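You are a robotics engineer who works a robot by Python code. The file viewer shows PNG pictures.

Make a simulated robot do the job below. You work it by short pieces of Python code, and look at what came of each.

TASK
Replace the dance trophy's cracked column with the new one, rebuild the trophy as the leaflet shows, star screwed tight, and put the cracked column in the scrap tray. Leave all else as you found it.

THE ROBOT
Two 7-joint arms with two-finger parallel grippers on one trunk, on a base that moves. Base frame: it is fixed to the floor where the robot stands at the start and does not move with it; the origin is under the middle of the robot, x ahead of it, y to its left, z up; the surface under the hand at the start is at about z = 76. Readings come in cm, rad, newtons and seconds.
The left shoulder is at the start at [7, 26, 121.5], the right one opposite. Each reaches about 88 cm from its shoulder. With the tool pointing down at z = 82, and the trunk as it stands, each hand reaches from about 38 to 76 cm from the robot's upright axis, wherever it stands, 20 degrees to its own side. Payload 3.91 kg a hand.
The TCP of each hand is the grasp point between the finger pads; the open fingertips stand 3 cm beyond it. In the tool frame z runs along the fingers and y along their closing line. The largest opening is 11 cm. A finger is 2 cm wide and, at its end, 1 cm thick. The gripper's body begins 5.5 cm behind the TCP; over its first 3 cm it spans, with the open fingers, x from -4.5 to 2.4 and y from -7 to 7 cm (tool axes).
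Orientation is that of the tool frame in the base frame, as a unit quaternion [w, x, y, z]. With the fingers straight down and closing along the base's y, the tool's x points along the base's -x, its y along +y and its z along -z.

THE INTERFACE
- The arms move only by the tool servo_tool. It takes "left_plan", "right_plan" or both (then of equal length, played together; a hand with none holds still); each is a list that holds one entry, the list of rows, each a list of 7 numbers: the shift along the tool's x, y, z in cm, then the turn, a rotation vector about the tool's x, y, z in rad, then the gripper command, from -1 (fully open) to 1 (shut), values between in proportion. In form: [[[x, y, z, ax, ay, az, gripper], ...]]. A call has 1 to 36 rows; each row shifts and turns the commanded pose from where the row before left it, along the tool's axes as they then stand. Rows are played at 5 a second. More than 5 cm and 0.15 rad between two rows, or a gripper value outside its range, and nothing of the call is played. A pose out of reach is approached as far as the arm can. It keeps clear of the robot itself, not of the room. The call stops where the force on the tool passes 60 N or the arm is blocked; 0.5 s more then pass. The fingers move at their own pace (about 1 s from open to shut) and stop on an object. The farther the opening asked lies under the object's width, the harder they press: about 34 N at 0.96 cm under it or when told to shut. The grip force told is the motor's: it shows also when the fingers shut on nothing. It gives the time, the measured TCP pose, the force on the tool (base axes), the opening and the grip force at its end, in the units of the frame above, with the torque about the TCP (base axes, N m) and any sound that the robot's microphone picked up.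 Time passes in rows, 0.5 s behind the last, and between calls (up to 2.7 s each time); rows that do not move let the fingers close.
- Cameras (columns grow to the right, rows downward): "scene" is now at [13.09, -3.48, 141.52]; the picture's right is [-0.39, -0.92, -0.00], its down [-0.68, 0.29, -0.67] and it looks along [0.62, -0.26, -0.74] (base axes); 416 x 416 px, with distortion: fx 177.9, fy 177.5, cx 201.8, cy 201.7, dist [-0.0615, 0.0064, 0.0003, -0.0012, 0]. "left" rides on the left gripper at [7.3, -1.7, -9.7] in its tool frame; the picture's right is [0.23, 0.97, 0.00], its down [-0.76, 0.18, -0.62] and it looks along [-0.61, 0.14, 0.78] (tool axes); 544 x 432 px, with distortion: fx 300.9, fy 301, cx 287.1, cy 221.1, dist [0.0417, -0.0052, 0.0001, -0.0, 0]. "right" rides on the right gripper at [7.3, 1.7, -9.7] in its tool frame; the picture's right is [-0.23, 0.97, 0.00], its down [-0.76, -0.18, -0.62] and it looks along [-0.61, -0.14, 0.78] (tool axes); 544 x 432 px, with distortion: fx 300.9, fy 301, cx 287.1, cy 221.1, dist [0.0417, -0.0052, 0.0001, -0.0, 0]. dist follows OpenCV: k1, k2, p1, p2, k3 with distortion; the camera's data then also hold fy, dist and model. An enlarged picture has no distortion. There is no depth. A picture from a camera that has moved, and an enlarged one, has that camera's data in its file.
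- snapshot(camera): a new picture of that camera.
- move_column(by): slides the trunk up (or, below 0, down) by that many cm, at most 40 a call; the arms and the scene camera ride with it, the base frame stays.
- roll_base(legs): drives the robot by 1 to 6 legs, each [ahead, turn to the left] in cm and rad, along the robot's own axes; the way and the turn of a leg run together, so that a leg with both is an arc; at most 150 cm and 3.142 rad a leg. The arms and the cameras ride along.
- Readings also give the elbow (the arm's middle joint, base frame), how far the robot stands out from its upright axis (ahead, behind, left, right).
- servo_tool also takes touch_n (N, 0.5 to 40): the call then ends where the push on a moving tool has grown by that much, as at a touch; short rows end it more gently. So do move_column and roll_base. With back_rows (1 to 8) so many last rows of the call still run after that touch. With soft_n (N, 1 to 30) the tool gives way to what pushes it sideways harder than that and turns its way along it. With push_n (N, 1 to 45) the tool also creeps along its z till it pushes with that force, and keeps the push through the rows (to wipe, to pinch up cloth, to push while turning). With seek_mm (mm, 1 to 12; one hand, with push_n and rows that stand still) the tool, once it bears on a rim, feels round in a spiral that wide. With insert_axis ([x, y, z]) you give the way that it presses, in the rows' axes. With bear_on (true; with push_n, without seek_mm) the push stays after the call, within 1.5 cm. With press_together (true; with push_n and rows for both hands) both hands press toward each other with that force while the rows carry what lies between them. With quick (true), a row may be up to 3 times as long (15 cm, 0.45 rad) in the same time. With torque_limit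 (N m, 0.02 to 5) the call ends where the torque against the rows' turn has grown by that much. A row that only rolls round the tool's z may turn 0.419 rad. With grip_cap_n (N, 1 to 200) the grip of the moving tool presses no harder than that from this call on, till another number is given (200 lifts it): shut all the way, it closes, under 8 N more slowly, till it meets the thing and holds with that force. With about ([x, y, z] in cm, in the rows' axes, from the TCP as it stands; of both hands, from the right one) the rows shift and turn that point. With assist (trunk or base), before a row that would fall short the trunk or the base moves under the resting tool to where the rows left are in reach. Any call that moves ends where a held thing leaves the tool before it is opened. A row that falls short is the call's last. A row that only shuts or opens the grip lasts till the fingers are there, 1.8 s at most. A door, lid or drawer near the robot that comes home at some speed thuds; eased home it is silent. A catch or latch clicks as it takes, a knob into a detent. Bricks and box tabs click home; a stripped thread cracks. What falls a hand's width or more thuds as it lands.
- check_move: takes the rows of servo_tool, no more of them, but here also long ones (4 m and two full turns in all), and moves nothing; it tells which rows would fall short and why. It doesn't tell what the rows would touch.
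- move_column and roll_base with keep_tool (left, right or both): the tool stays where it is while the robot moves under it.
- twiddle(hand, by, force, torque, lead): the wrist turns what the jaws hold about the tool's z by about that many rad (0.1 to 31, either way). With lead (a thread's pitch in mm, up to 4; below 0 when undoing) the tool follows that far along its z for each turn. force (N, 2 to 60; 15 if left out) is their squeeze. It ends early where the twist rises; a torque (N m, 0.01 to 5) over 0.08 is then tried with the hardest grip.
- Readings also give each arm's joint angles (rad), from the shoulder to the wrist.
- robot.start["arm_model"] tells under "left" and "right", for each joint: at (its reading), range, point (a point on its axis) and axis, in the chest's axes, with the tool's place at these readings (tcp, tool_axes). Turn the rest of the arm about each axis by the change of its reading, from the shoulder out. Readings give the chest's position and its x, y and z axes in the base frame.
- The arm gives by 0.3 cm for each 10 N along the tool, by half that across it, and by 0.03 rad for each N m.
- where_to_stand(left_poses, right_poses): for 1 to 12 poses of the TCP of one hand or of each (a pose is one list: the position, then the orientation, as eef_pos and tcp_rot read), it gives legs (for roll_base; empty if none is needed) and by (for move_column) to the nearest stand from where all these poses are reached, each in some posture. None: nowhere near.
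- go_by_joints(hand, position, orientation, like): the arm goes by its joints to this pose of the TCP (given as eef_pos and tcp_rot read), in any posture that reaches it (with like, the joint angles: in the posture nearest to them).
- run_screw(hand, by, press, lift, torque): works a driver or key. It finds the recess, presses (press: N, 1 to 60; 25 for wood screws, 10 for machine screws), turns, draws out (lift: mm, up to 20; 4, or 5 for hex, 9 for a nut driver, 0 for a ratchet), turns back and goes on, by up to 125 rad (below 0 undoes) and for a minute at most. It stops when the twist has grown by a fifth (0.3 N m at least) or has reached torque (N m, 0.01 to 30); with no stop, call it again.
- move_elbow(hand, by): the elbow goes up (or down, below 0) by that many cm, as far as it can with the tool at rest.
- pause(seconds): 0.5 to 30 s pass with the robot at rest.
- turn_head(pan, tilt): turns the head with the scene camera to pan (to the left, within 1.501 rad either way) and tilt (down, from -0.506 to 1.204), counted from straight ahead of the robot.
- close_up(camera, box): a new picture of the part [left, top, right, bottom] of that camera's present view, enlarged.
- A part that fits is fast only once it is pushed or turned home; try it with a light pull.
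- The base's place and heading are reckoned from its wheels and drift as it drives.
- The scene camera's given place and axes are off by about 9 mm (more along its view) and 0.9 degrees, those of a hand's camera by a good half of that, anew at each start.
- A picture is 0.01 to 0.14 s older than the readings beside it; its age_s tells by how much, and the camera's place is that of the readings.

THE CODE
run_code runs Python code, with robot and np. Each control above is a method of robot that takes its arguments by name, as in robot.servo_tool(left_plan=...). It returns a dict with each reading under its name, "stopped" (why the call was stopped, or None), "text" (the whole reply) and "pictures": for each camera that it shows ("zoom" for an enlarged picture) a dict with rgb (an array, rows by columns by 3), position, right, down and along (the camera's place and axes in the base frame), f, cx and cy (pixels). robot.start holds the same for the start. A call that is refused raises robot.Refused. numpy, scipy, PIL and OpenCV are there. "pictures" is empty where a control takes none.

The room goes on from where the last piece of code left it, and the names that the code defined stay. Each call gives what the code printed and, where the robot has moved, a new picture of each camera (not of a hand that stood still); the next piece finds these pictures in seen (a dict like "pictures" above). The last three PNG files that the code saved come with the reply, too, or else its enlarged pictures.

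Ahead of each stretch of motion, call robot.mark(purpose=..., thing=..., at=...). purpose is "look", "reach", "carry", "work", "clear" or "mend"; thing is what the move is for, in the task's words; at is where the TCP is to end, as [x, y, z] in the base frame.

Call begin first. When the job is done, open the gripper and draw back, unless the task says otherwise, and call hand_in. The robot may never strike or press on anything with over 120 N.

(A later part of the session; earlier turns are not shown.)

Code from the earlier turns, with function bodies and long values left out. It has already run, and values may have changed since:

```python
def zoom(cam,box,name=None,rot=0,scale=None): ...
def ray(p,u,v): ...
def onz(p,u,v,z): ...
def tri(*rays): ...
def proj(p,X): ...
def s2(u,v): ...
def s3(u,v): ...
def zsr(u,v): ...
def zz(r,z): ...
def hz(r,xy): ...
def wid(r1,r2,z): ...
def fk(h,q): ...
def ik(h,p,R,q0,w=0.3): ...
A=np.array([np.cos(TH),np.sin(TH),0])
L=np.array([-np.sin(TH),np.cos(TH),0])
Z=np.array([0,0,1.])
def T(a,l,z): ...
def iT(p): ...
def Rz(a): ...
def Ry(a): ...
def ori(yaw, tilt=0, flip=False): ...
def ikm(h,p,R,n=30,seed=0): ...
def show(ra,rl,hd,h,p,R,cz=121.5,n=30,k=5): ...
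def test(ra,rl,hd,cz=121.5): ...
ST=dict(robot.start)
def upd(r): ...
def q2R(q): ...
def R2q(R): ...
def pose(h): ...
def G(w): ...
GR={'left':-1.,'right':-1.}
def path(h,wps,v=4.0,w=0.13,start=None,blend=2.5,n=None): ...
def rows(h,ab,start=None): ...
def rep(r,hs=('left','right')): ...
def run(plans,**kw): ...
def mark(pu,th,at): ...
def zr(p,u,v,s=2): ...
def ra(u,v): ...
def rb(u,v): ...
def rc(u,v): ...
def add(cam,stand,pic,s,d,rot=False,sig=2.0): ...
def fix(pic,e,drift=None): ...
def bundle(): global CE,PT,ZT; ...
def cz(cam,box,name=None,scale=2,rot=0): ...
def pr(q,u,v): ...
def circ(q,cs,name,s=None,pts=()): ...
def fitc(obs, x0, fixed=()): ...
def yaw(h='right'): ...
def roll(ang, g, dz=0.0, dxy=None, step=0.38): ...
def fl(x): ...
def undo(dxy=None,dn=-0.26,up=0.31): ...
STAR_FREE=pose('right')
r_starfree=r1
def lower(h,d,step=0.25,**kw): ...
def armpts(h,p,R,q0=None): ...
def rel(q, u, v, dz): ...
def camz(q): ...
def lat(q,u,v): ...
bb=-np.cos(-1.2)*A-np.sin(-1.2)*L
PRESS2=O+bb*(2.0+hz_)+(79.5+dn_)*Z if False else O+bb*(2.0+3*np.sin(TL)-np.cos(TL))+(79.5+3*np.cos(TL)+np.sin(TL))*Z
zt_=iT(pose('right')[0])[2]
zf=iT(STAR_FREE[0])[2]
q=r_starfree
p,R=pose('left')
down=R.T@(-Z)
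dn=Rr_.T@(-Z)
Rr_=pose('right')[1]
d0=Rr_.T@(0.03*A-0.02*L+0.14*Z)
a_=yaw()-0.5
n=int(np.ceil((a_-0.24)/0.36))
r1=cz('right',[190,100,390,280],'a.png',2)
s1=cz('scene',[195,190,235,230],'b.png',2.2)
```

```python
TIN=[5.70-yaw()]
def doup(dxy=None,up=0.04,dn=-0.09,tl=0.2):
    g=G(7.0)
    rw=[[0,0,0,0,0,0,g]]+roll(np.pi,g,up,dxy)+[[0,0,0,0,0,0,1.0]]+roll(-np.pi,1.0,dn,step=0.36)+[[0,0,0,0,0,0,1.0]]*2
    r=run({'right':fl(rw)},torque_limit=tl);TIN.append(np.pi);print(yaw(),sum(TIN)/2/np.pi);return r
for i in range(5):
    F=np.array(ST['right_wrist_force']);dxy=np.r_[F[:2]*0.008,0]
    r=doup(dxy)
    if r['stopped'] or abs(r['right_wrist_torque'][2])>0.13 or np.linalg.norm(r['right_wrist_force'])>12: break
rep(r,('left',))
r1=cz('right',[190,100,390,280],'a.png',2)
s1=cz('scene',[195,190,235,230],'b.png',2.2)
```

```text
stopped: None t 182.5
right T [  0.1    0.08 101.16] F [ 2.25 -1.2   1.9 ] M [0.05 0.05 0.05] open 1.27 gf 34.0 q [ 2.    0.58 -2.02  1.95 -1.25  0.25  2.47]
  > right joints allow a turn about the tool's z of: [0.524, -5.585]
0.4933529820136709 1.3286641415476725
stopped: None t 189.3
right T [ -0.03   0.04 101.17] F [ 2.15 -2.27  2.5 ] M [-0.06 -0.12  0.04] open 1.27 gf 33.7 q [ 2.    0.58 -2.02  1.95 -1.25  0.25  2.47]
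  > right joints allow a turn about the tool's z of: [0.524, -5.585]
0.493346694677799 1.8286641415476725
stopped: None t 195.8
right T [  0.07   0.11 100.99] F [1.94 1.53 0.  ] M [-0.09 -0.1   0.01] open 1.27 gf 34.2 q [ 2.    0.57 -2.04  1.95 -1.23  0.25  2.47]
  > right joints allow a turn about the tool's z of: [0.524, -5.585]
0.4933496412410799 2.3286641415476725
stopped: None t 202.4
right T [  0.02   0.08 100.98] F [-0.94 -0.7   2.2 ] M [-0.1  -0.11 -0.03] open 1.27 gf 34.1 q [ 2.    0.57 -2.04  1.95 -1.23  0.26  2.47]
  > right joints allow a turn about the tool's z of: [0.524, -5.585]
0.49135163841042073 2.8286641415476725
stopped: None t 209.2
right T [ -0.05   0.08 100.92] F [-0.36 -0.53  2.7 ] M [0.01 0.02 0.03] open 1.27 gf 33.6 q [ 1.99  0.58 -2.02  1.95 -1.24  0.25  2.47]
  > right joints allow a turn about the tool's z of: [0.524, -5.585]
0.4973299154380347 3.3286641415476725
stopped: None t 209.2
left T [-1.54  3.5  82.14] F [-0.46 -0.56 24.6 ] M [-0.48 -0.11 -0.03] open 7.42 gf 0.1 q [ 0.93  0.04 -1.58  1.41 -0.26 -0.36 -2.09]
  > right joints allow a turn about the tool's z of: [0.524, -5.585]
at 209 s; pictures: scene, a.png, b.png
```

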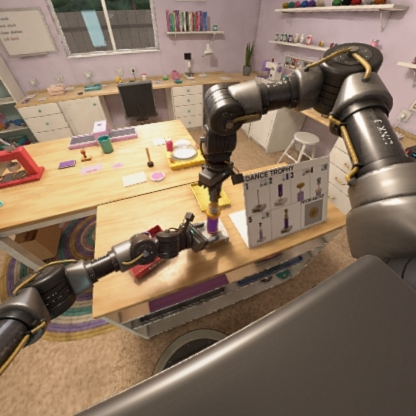

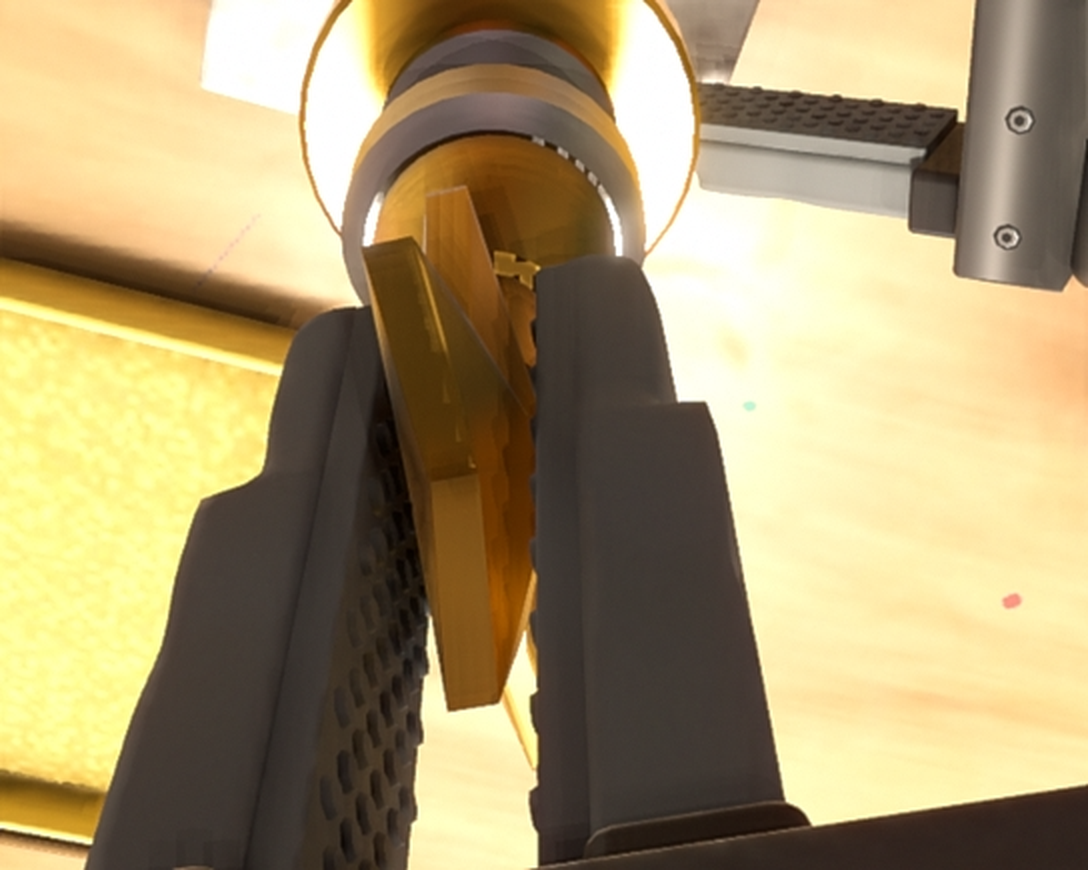

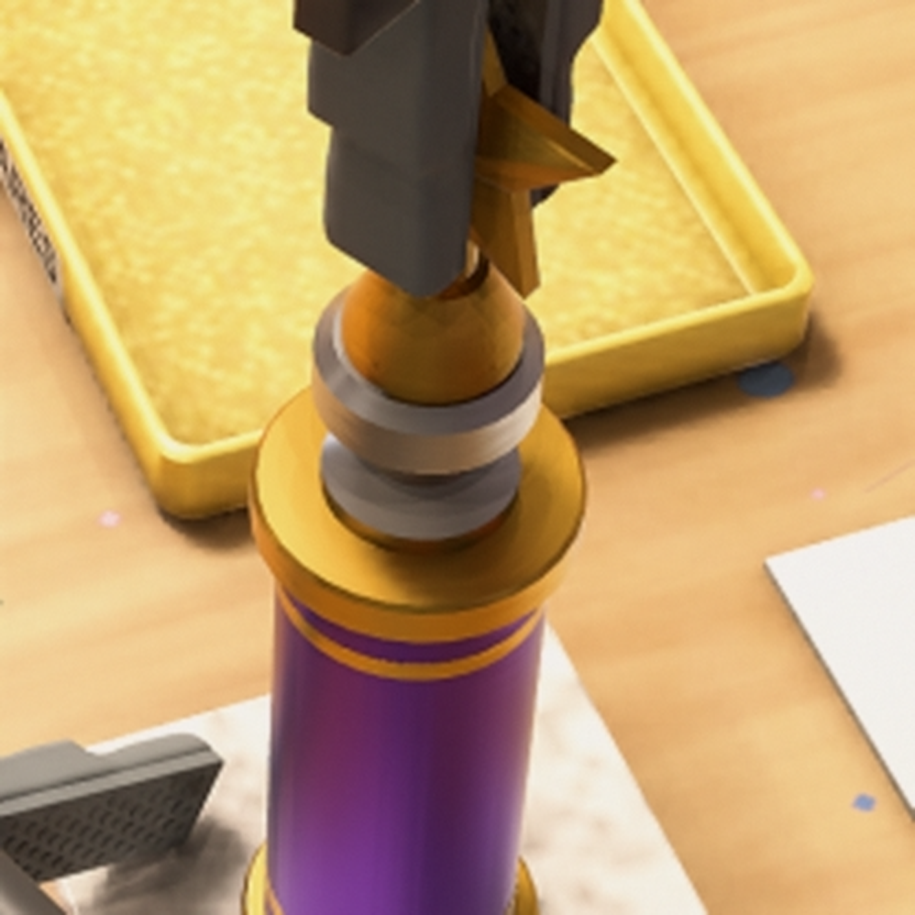

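```python
g=G(7.0)
r=run({'right':fl([[0,0,0,0,0,0,g]]+roll(np.pi,g,0.05)+[[0,0,0,0,0,0,1.0]])})
y0=yaw()
r=run({'right':fl(roll(-np.pi,1.0,-0.07,step=0.2))},torque_limit=0.15)
print(y0,yaw())
r1=cz('right',[190,100,390,280],'a.png',2)
s1=cz('scene',[195,190,235,230],'b.png',2.2)
```

```text
stopped: None t 213.9
right T [  0.01  -0.05 100.89] F [-2.8   0.61  1.  ] M [-0.   -0.02 -0.03] open 1.27 gf 33.7 q [ 2.09  0.53 -2.19  1.96 -1.1   0.28 -0.65]
  > right joints allow a turn about the tool's z of: [3.665, -2.443]
stopped: None t 217.8
right T [ -0.01  -0.06 100.84] F [-2.36 -0.82  4.  ] M [0.02 0.08 0.04] open 1.27 gf 34.1 q [ 2.    0.57 -2.03  1.95 -1.24  0.25  2.46]
  > right joints allow a turn about the tool's z of: [0.524, -5.585]
3.6389192542225404 0.4953342897270713
at 218 s; pictures: scene, a.png, b.png
```

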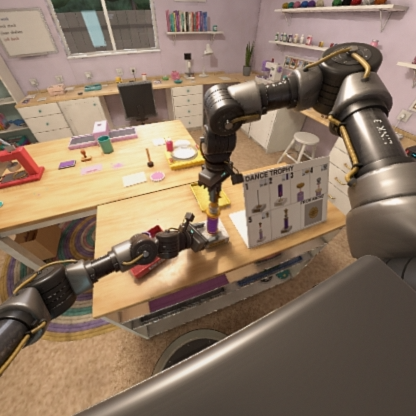

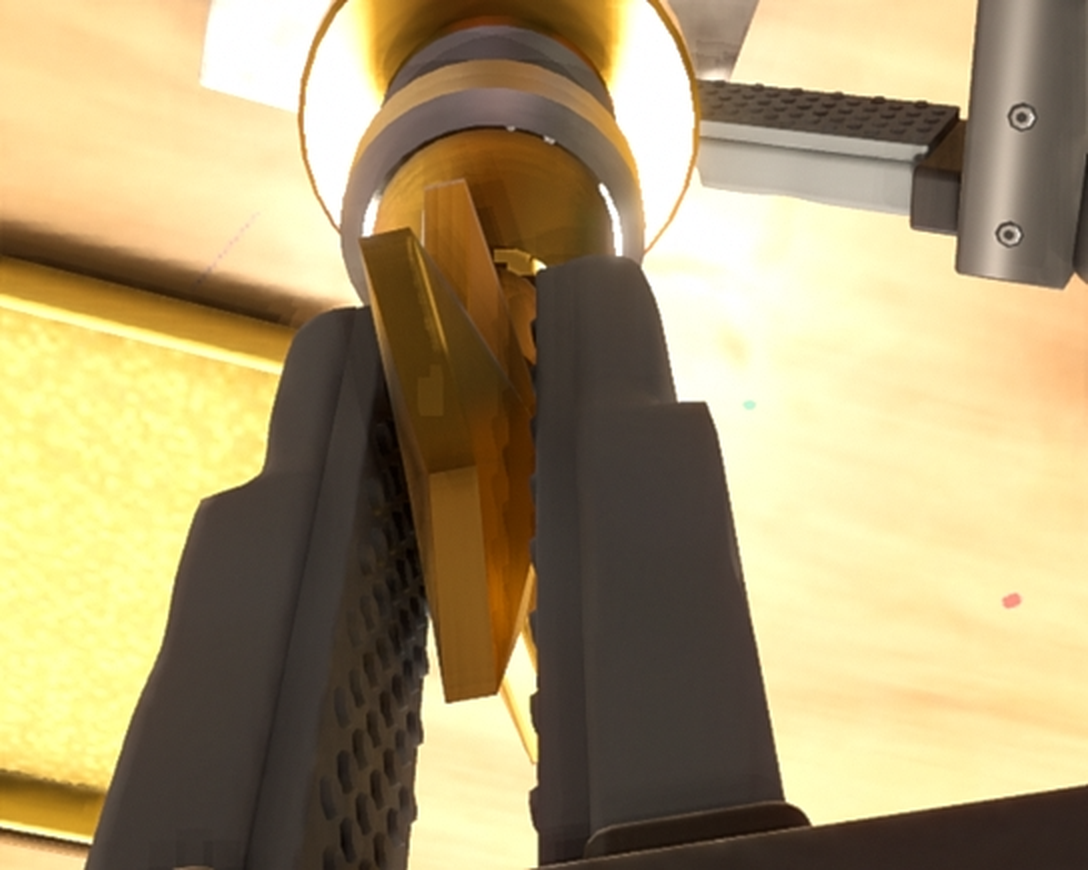

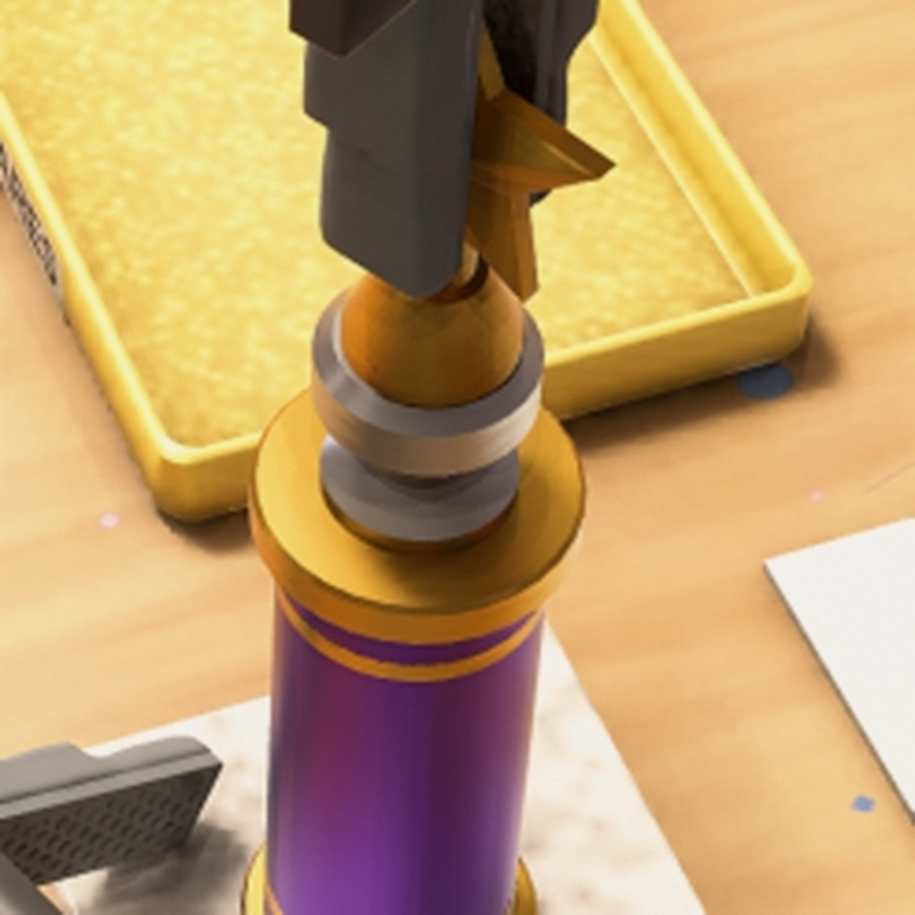

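```python
g=G(7.0)
r=run({'right':fl([[0,0,0,0,0,0,g]]+roll(np.pi,g,0.07,-0.03*A)+[[0,0,0,0,0,0,1.0]])})
y0=yaw()
r=run({'right':fl([[0,0,0.002,0,0,0.11,1]]*26)},torque_limit=0.15)
print(y0,yaw());rep(r,('left',))
r1=cz('right',[190,100,390,280],'a.png',2)
s1=cz('scene',[185,185,245,245],'b.png',2.2)
```

```text
stopped: None t 222.3
right T [  0.09   0.06 100.77] F [-1.71  2.2   0.3 ] M [0.06 0.05 0.  ] open 1.27 gf 34.2 q [ 2.09  0.53 -2.2   1.96 -1.08  0.28 -0.65]
  > right joints allow a turn about the tool's z of: [3.665, -2.443]
stopped: stopped in row 23 (right hand): the torque grew by the amount asked; the commanded pose is now the measured one t 228.4
right T [  0.04   0.02 100.91] F [-1.96 -0.07 -0.3 ] M [ 0.03  0.04 -0.17] open 1.27 gf 33.6 q [ 1.98  0.58 -2.    1.95 -1.26  0.24  1.7 ]
  > right joints allow a turn about the tool's z of: [1.222, -4.712]
  > stopped in row 23 (right hand): the torque grew by the amount asked; the commanded pose is now the measured one
3.6349269902272887 1.2580824367977586
stopped: stopped in row 23 (right hand): the torque grew by the amount asked; the commanded pose is now the measured one t 228.4
left T [-1.53  3.5  82.15] F [-0.25  0.13 24.7 ] M [-0.5  -0.11 -0.07] open 7.42 gf 0.1 q [ 0.94  0.04 -1.58  1.42 -0.26 -0.36 -2.09]
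  > right joints allow a turn about the tool's z of: [1.222, -4.712]
  > stopped in row 23 (right hand): the torque grew by the amount asked; the commanded pose is now the measured one
at 228 s; pictures: scene, right, a.png, b.png
```

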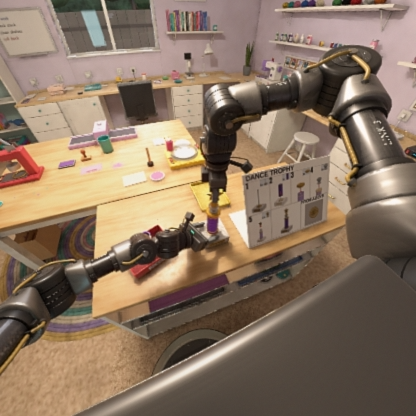

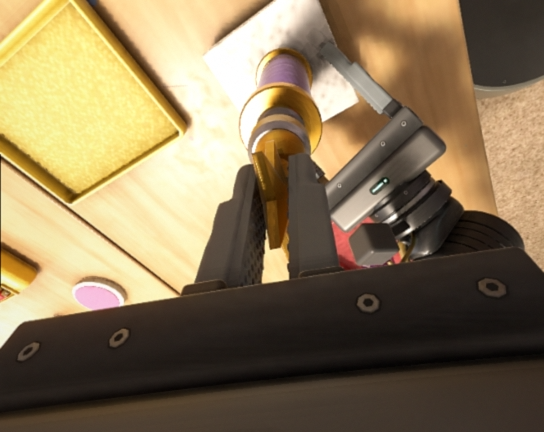

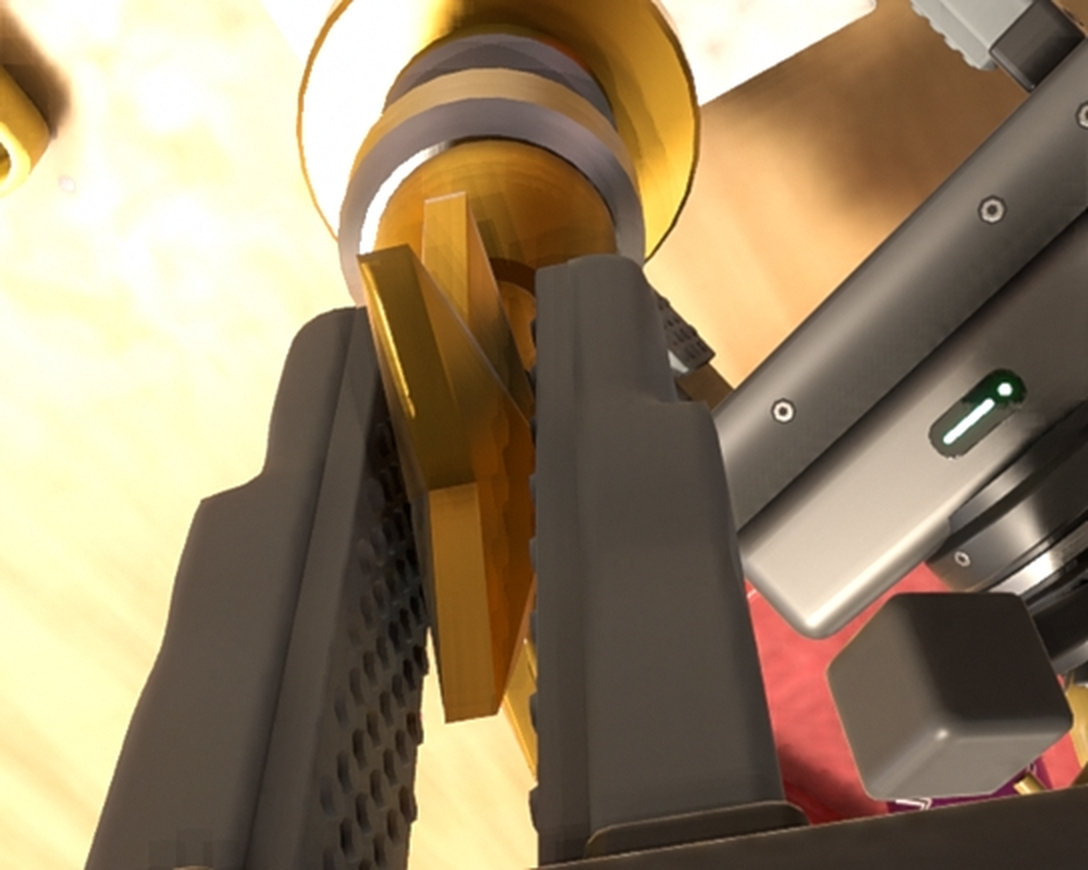

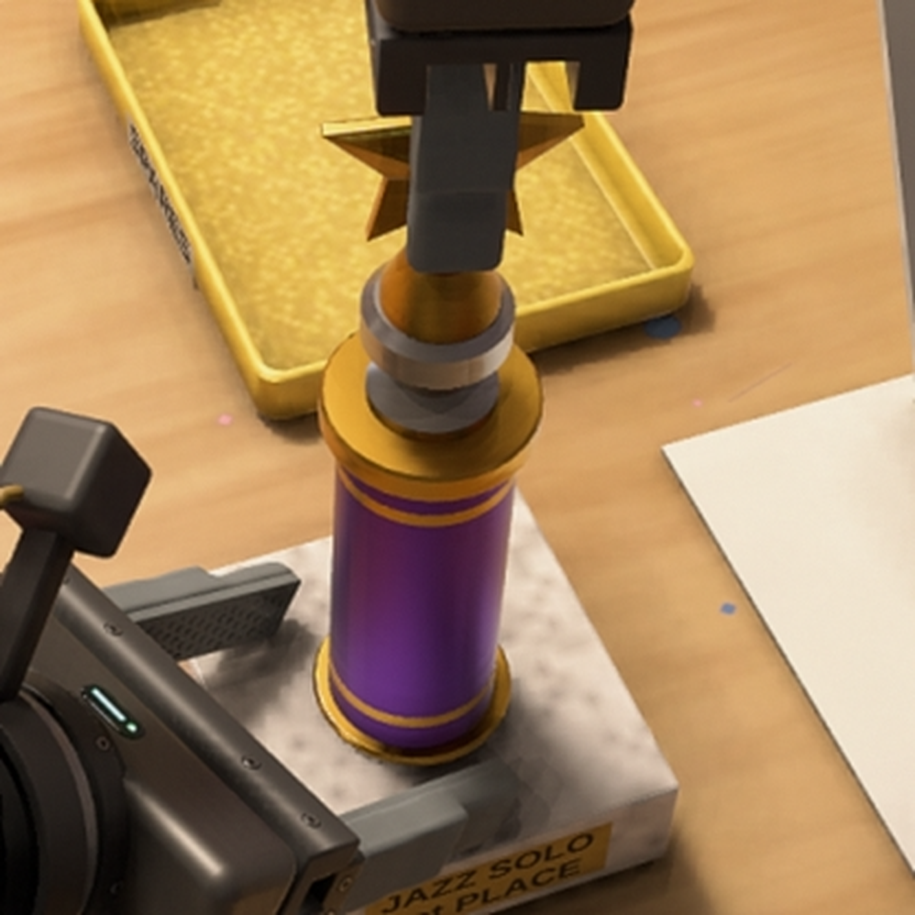

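```python
def staryaw(q):
    pass
for i in range(3):
    r=run({'right':fl([[0,0,0,0,0,0.04,1]]*2+[[0,0,0,0,0,0,1]]*3)},torque_limit=0.6)
    print(yaw(),r['right_wrist_torque'])
    if r['stopped'] or r['right_wrist_torque'][2]>0.3: break
rep(r,('left',))
r1=cz('right',[190,100,390,280],'a.png',2)
s1=cz('scene',[185,185,245,245],'b.png',2.2)
```

```text
stopped: None t 229.5
right T [  0.04   0.02 100.91] F [ 0.22 -0.04  0.  ] M [0.02 0.07 0.13] open 1.27 gf 34.2 q [ 1.99  0.58 -2.02  1.95 -1.25  0.25  1.77]
  > right joints allow a turn about the tool's z of: [1.222, -4.887]
1.1865085066039565 [0.04, 0.06, 0.13]
stopped: None t 230.6
right T [  0.03   0.01 100.91] F [-2.62 -1.01  0.9 ] M [-0.04 -0.1   0.13] open 1.27 gf 33.8 q [ 1.99  0.58 -2.01  1.95 -1.25  0.25  1.85]
  > right joints allow a turn about the tool's z of: [1.047, -4.887]
1.105043314239486 [-0.07, -0.08, 0.13]
stopped: None t 231.7
right T [  0.04   0.05 100.91] F [ 0.12 -0.38 -1.  ] M [-0.    0.01  0.08] open 1.26 gf 34.5 q [ 2.    0.57 -2.02  1.95 -1.24  0.24  1.94]
  > right joints allow a turn about the tool's z of: [1.047, -5.061]
1.025182235347162 [0.0, 0.01, 0.08]
stopped: None t 231.7
left T [-1.53  3.5  82.14] F [ 0.62 -0.65 23.8 ] M [-0.44 -0.13  0.02] open 7.42 gf 0.1 q [ 0.94  0.04 -1.58  1.42 -0.26 -0.36 -2.09]
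  > right joints allow a turn about the tool's z of: [1.047, -5.061]
at 232 s; pictures: scene, right, a.png, b.png
```

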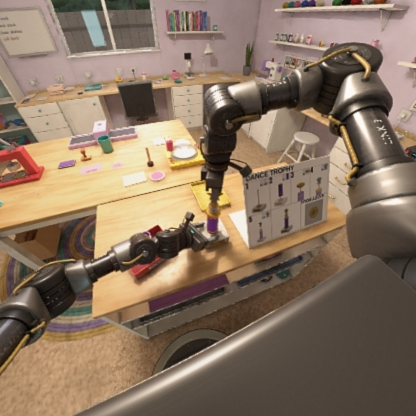

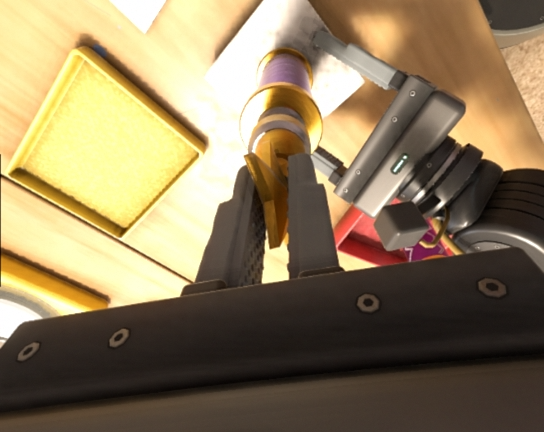

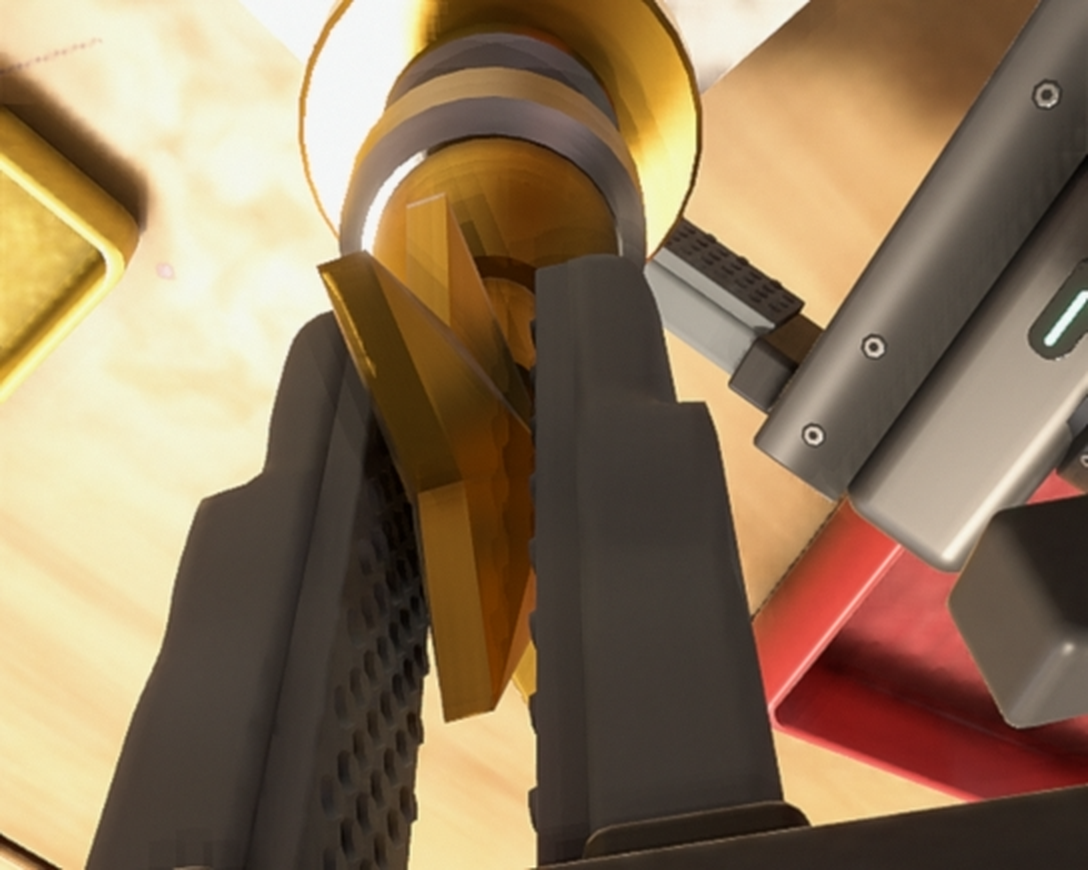

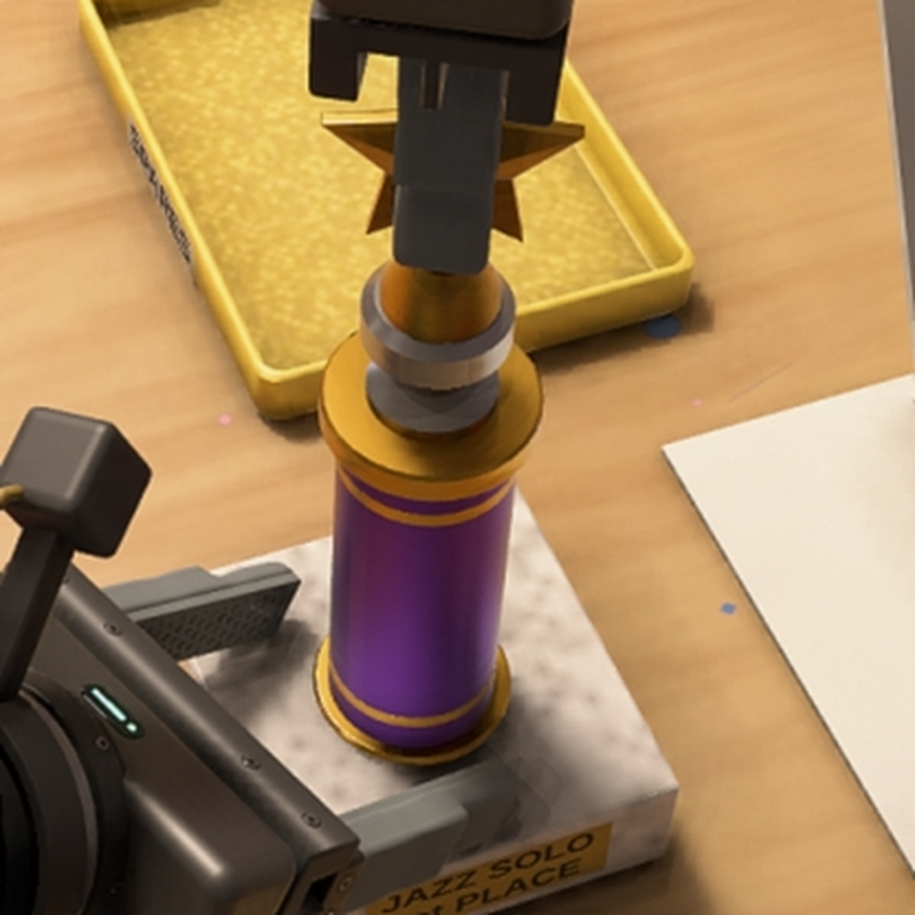

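```python
for i in range(3):
    r=run({'right':fl([[0,0,0,0,0,0.05,1]]*2+[[0,0,0,0,0,0,1]]*3)},torque_limit=0.5)
    print(yaw(),r['right_wrist_torque'])
    if r['stopped'] or r['right_wrist_torque'][2]>0.27: break
rep(r,('left',))
r1=cz('right',[190,100,390,280],'a.png',2)
s1=cz('scene',[185,185,245,245],'b.png',2.2)
```

```text
stopped: None t 232.8
right T [  0.05   0.06 100.91] F [ 1.19 -0.47  1.9 ] M [-0.02  0.    0.14] open 1.26 gf 34.4 q [ 1.99  0.58 -2.01  1.95 -1.25  0.24  2.03]
  > right joints allow a turn about the tool's z of: [0.873, -5.061]
0.9277518478943487 [-0.02, 0.01, 0.14]
stopped: None t 233.9
right T [  0.05   0.06 100.91] F [-0.19 -0.06  2.2 ] M [-0.05 -0.01  0.25] open 1.26 gf 33.5 q [ 1.98  0.58 -2.    1.94 -1.26  0.25  2.13]
  > right joints allow a turn about the tool's z of: [0.873, -5.236]
0.8290815678263912 [-0.05, 0.0, 0.25]
stopped: None t 235.0
right T [  0.05   0.07 100.91] F [ 0.23  0.28 -0.4 ] M [ 0.03 -0.    0.28] open 1.26 gf 34.4 q [ 1.98  0.58 -2.    1.94 -1.27  0.24  2.22]
  > right joints allow a turn about the tool's z of: [0.698, -5.236]
0.734503259267299 [0.03, -0.01, 0.28]
stopped: None t 235.0
left T [-1.53  3.5  82.14] F [-0.34 -0.94 25.7 ] M [-0.48 -0.17 -0.02] open 7.42 gf 0.0 q [ 0.94  0.04 -1.58  1.42 -0.26 -0.36 -2.09]
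  > right joints allow a turn about the tool's z of: [0.698, -5.236]
at 235 s; pictures: scene, right, a.png, b.png
```

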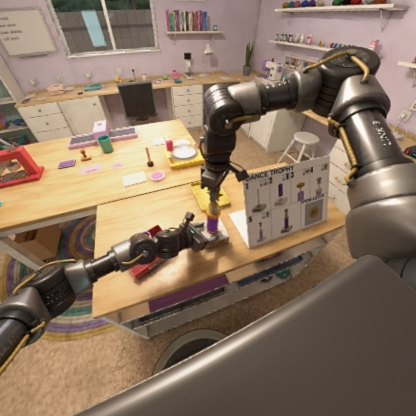

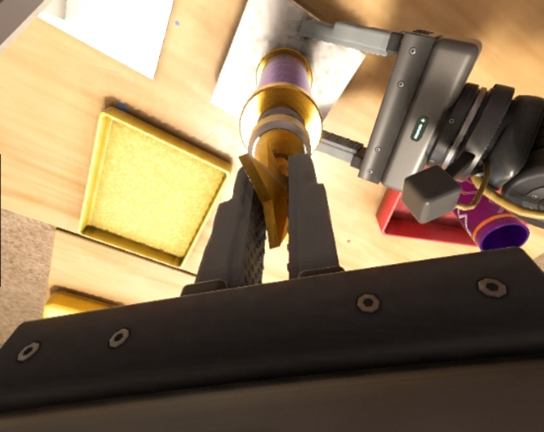

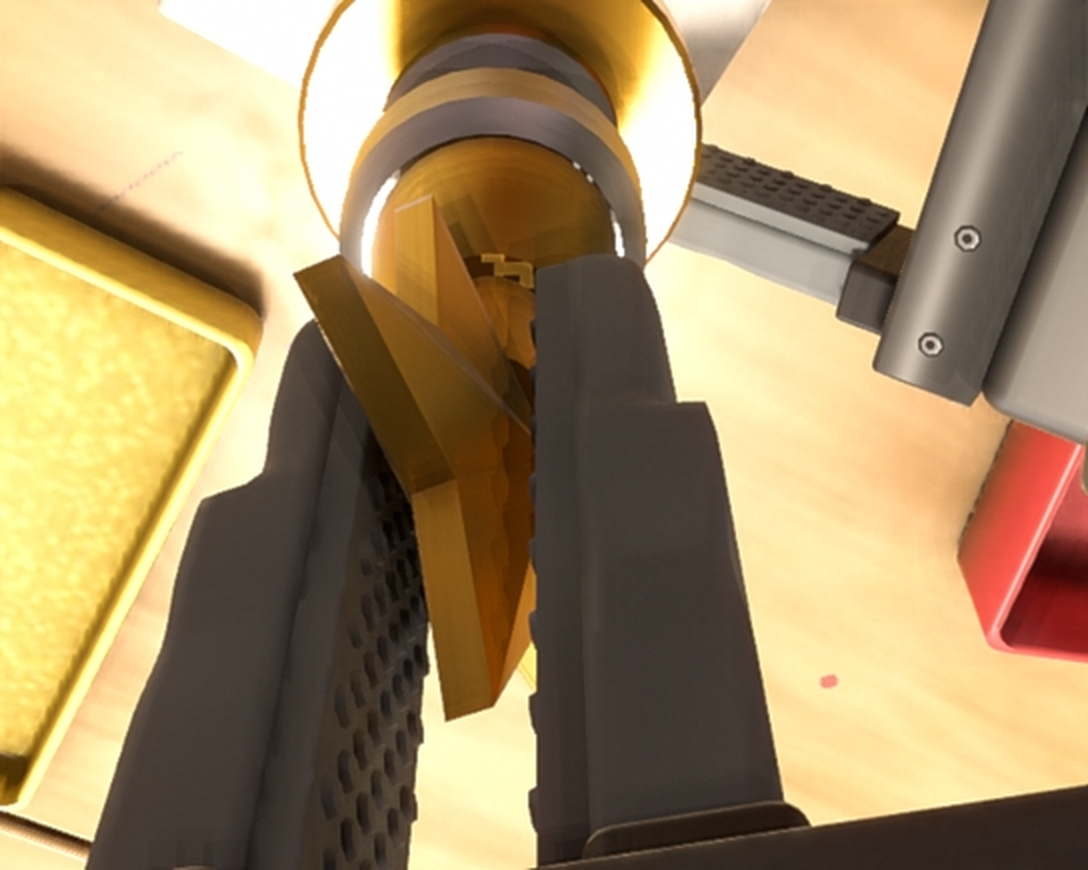

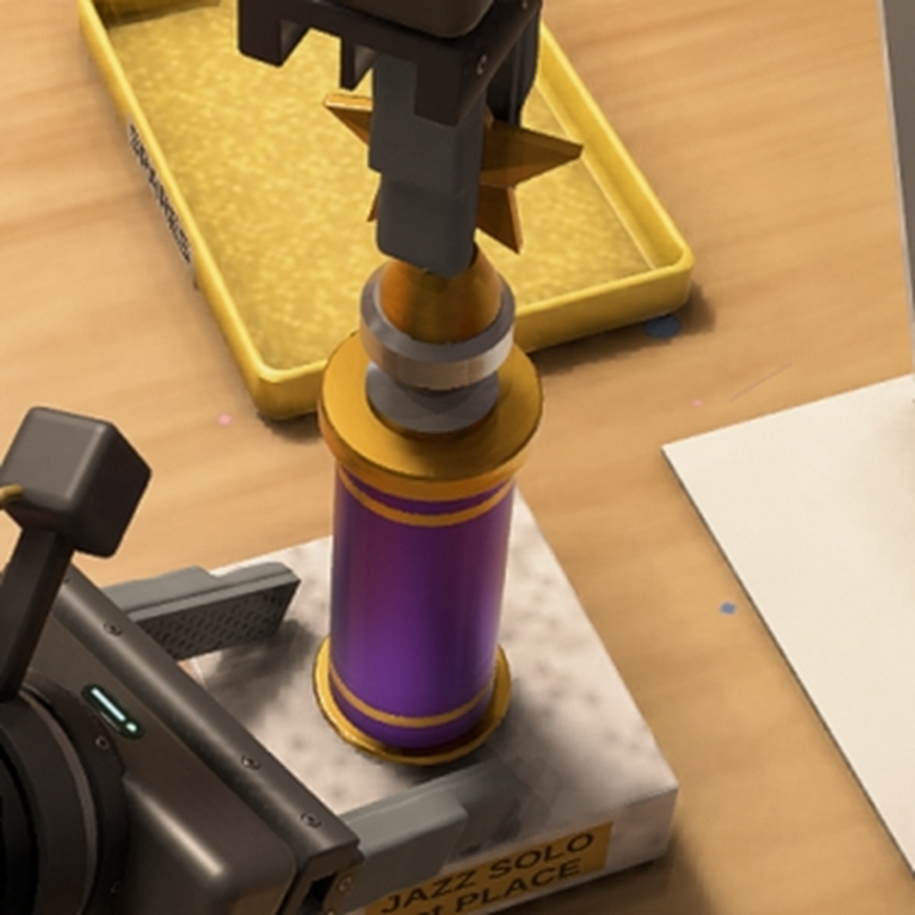

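```python
r=run({'right':fl([[0,0,0,0,0,0.05,1]]*2+[[0,0,0,0,0,0,1]]*3)},torque_limit=0.3)
print(yaw(),r['right_wrist_torque'])
r1=cz('right',[190,100,390,280],'a.png',2)
```

```text
stopped: None t 236.5
right T [  0.05   0.07 100.91] F [ 0.26  0.18 -0.4 ] M [-0.09  0.14  0.33] open 1.27 gf 33.7 q [ 2.01  0.56 -2.06  1.95 -1.22  0.25  2.34]
  > right joints allow a turn about the tool's z of: [0.698, -5.411]
0.632531987587864 [-0.05, 0.16, 0.33]
at 237 s; pictures: scene, right, a.png
```

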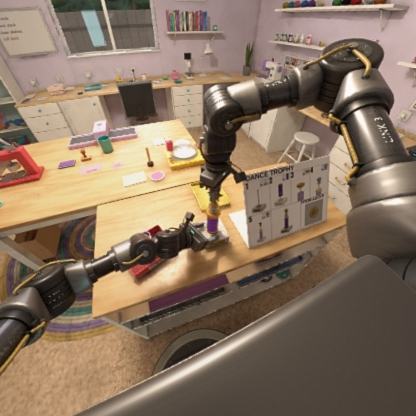

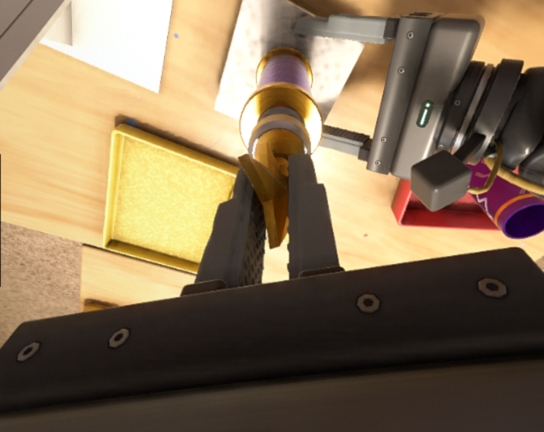

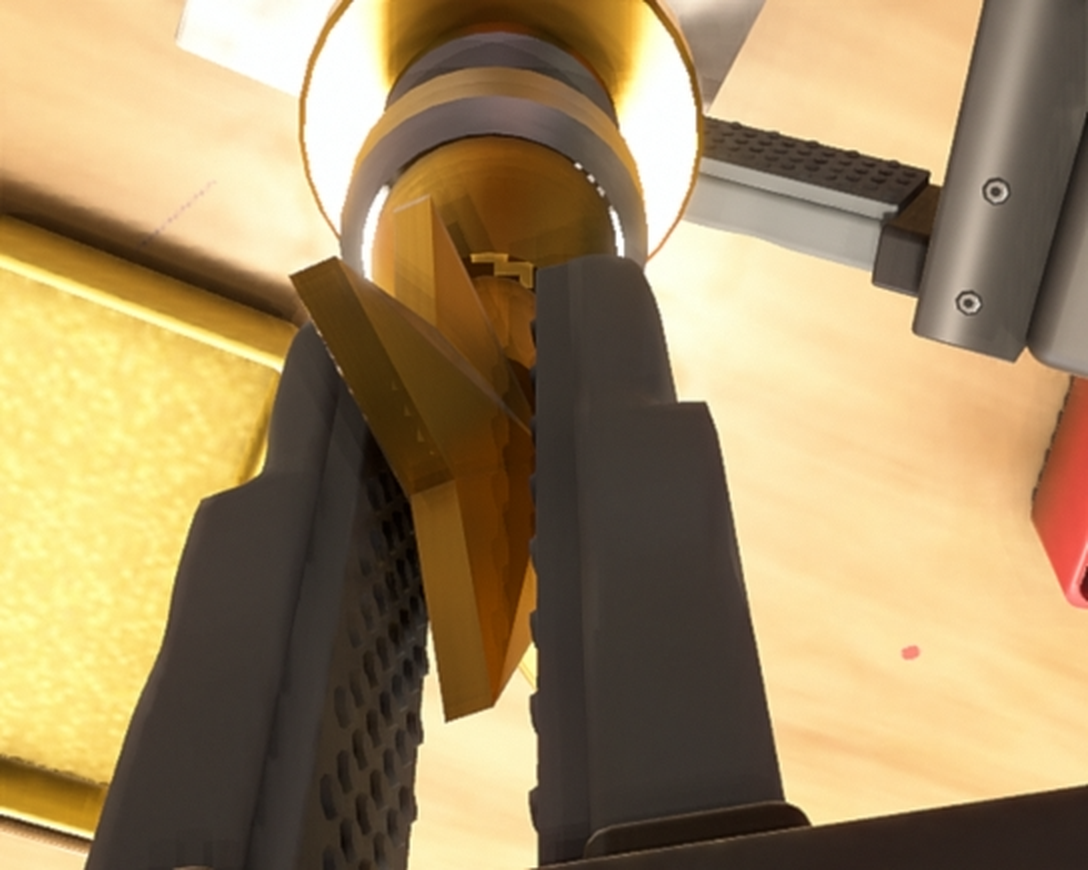

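```python
p0,Rr_=pose('right');pl0,Rl0=pose('left')
END_R=T(-10,-13,113)
mark('clear','star and trophy base',END_R)
r=run({'right':[[0,0,0,0,0,0,G(5.0)]]})
pth=path('right',[(p0+9*Z,None,G(7),2.4),(END_R,None,-1,2.2)],blend=2)
pl=path('left',[(pl0+3.5*Z+0.5*bb,None,None,1.5),(pl0+10*bb+11*Z,None,None,3.5),(T(-10,26,100),None,-1,3.5)],blend=2,n=None)
rr,rl=rows('right',pth),rows('left',pl)
n=max(len(rr),len(rl));rr+=[[0,0,0,0,0,0,-1]]*(n-len(rr));rl+=[[0,0,0,0,0,0,-1]]*(n-len(rl))
c=robot.check_move(right_plan=[rr],left_plan=[rl])['text'];print(n,c)
if 'every' in c: r=run({'right':rr,'left':rl})
s1=cz('scene',[180,180,250,250],'a.png',2.2)
s2_=cz('scene',[100,140,340,300],'b.png',2.4)
l1=cz('left',[60,0,420,260],'c.png',2)
```

```text
stopped: None t 237.5
right T [  0.07  -0.01 100.82] F [0.19 0.06 0.1 ] M [-0.    0.01  0.  ] open 5.0 gf 0.0 q [ 2.01  0.56 -2.06  1.95 -1.22  0.25  2.35]
  > right joints allow a turn about the tool's z of: [0.698, -5.411]
14 every row is in reach
stopped: None t 241.5
right T [ -9.99 -12.99 113.08] F [0.29 0.09 0.1 ] M [-0.   -0.02  0.05] open 10.9 gf 0.0 q [ 2.56  0.93 -2.22  2.26 -1.38  0.54  2.2 ]
left T [-9.82 25.52 99.44] F [-0.21 -0.69  0.1 ] M [-0.02  0.02 -0.02] open 10.79 gf 0.0 q [ 1.21  0.66 -1.41  2.36 -0.68 -0.5  -1.55]
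  > left joints allow a turn about the tool's z of: [1.396, -4.538]
  > right joints allow a turn about the tool's z of: [0.698, -5.061]
at 241 s; pictures: scene, right, left, a.png, b.png, c.png
```

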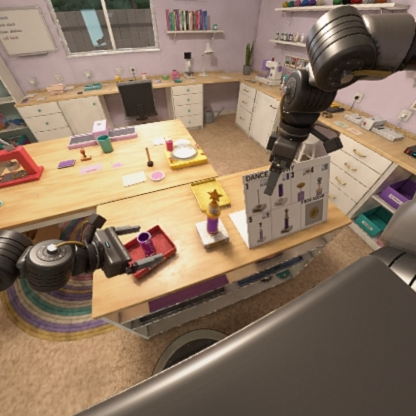

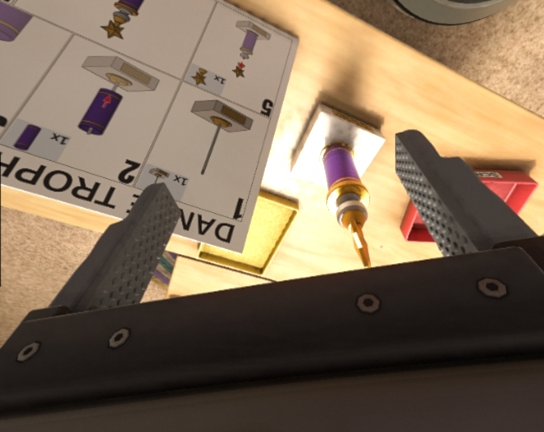

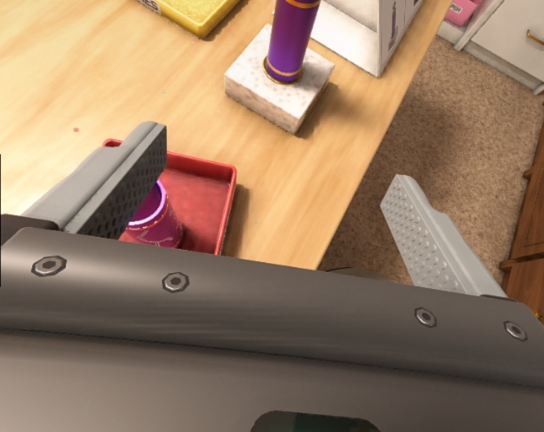

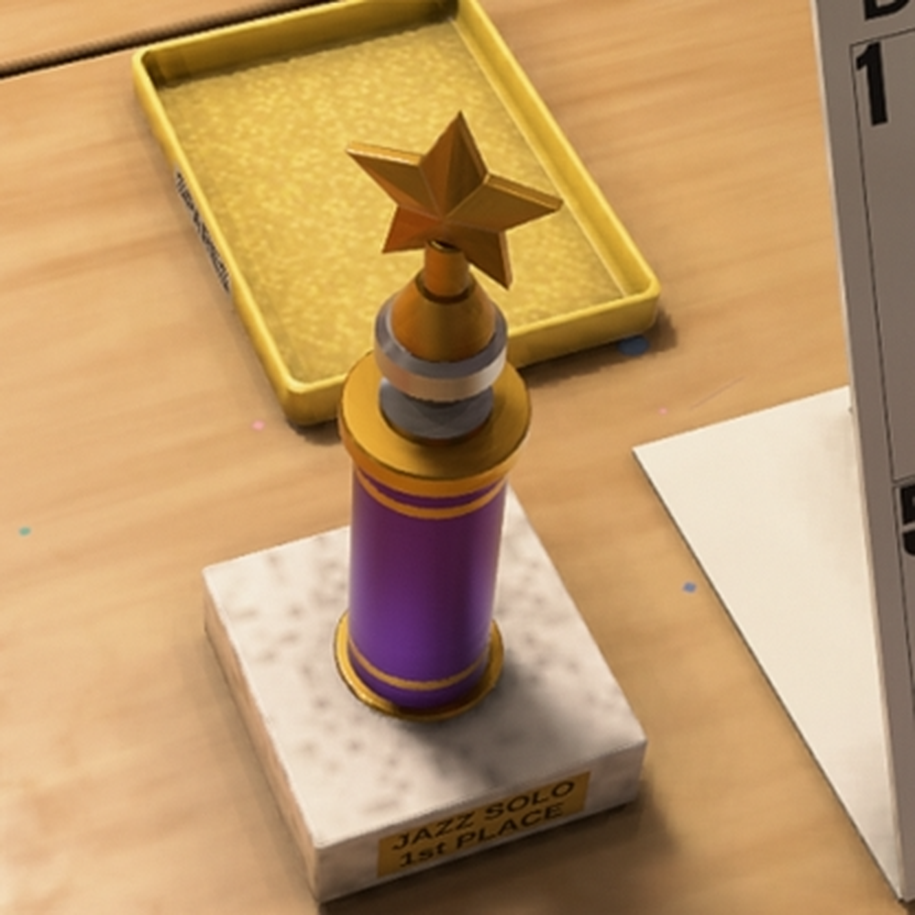

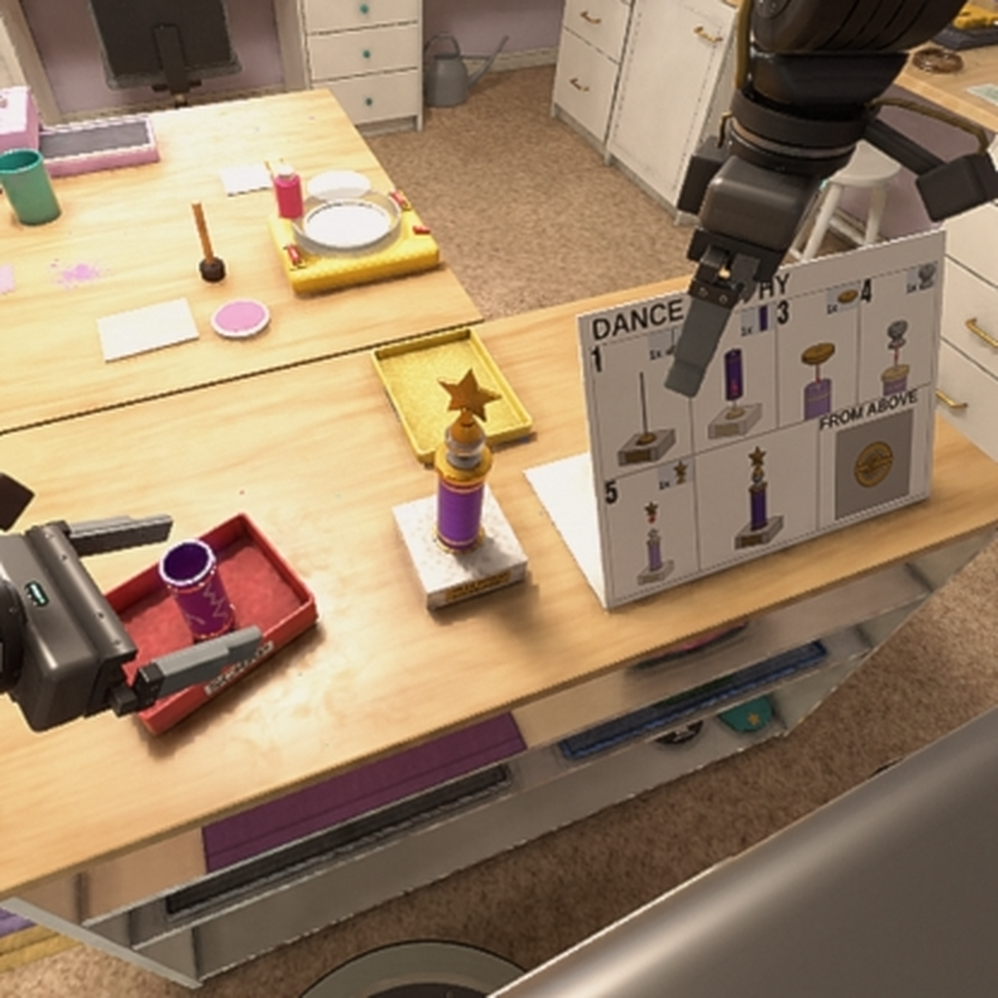

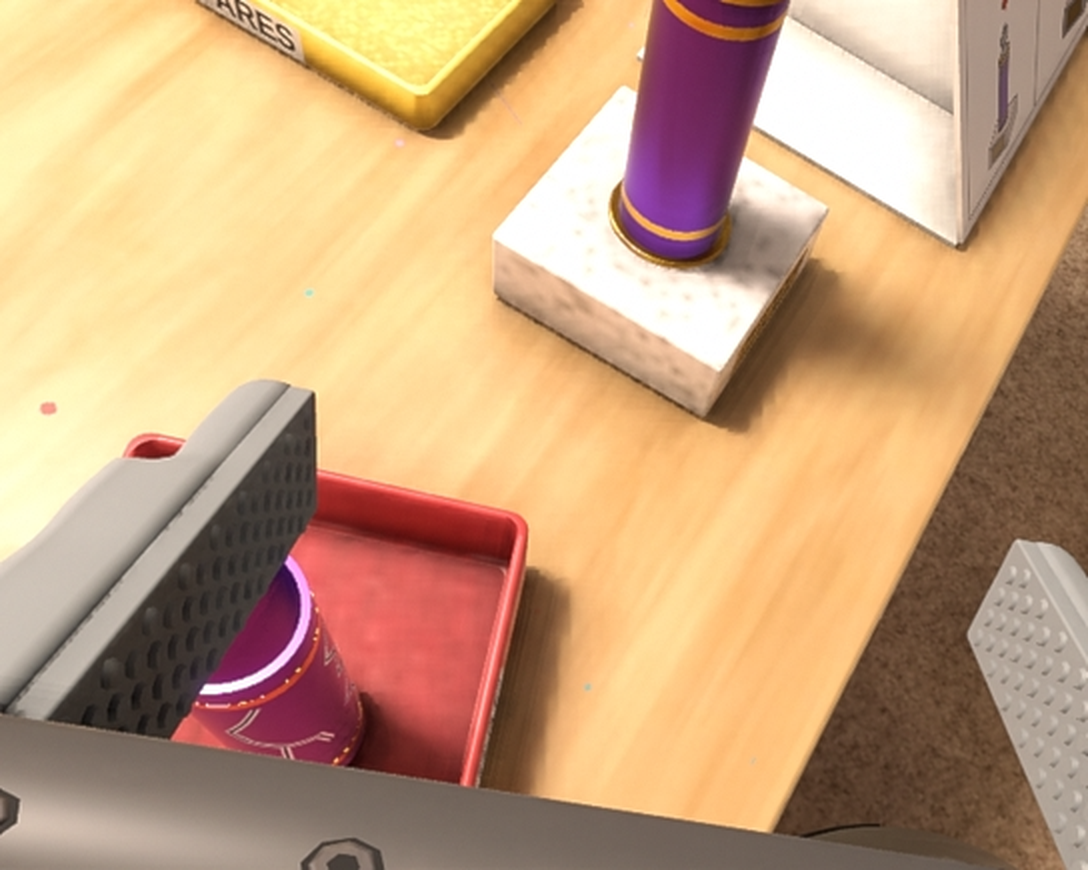

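Request:
hand_in()

```text
Handed in.
```

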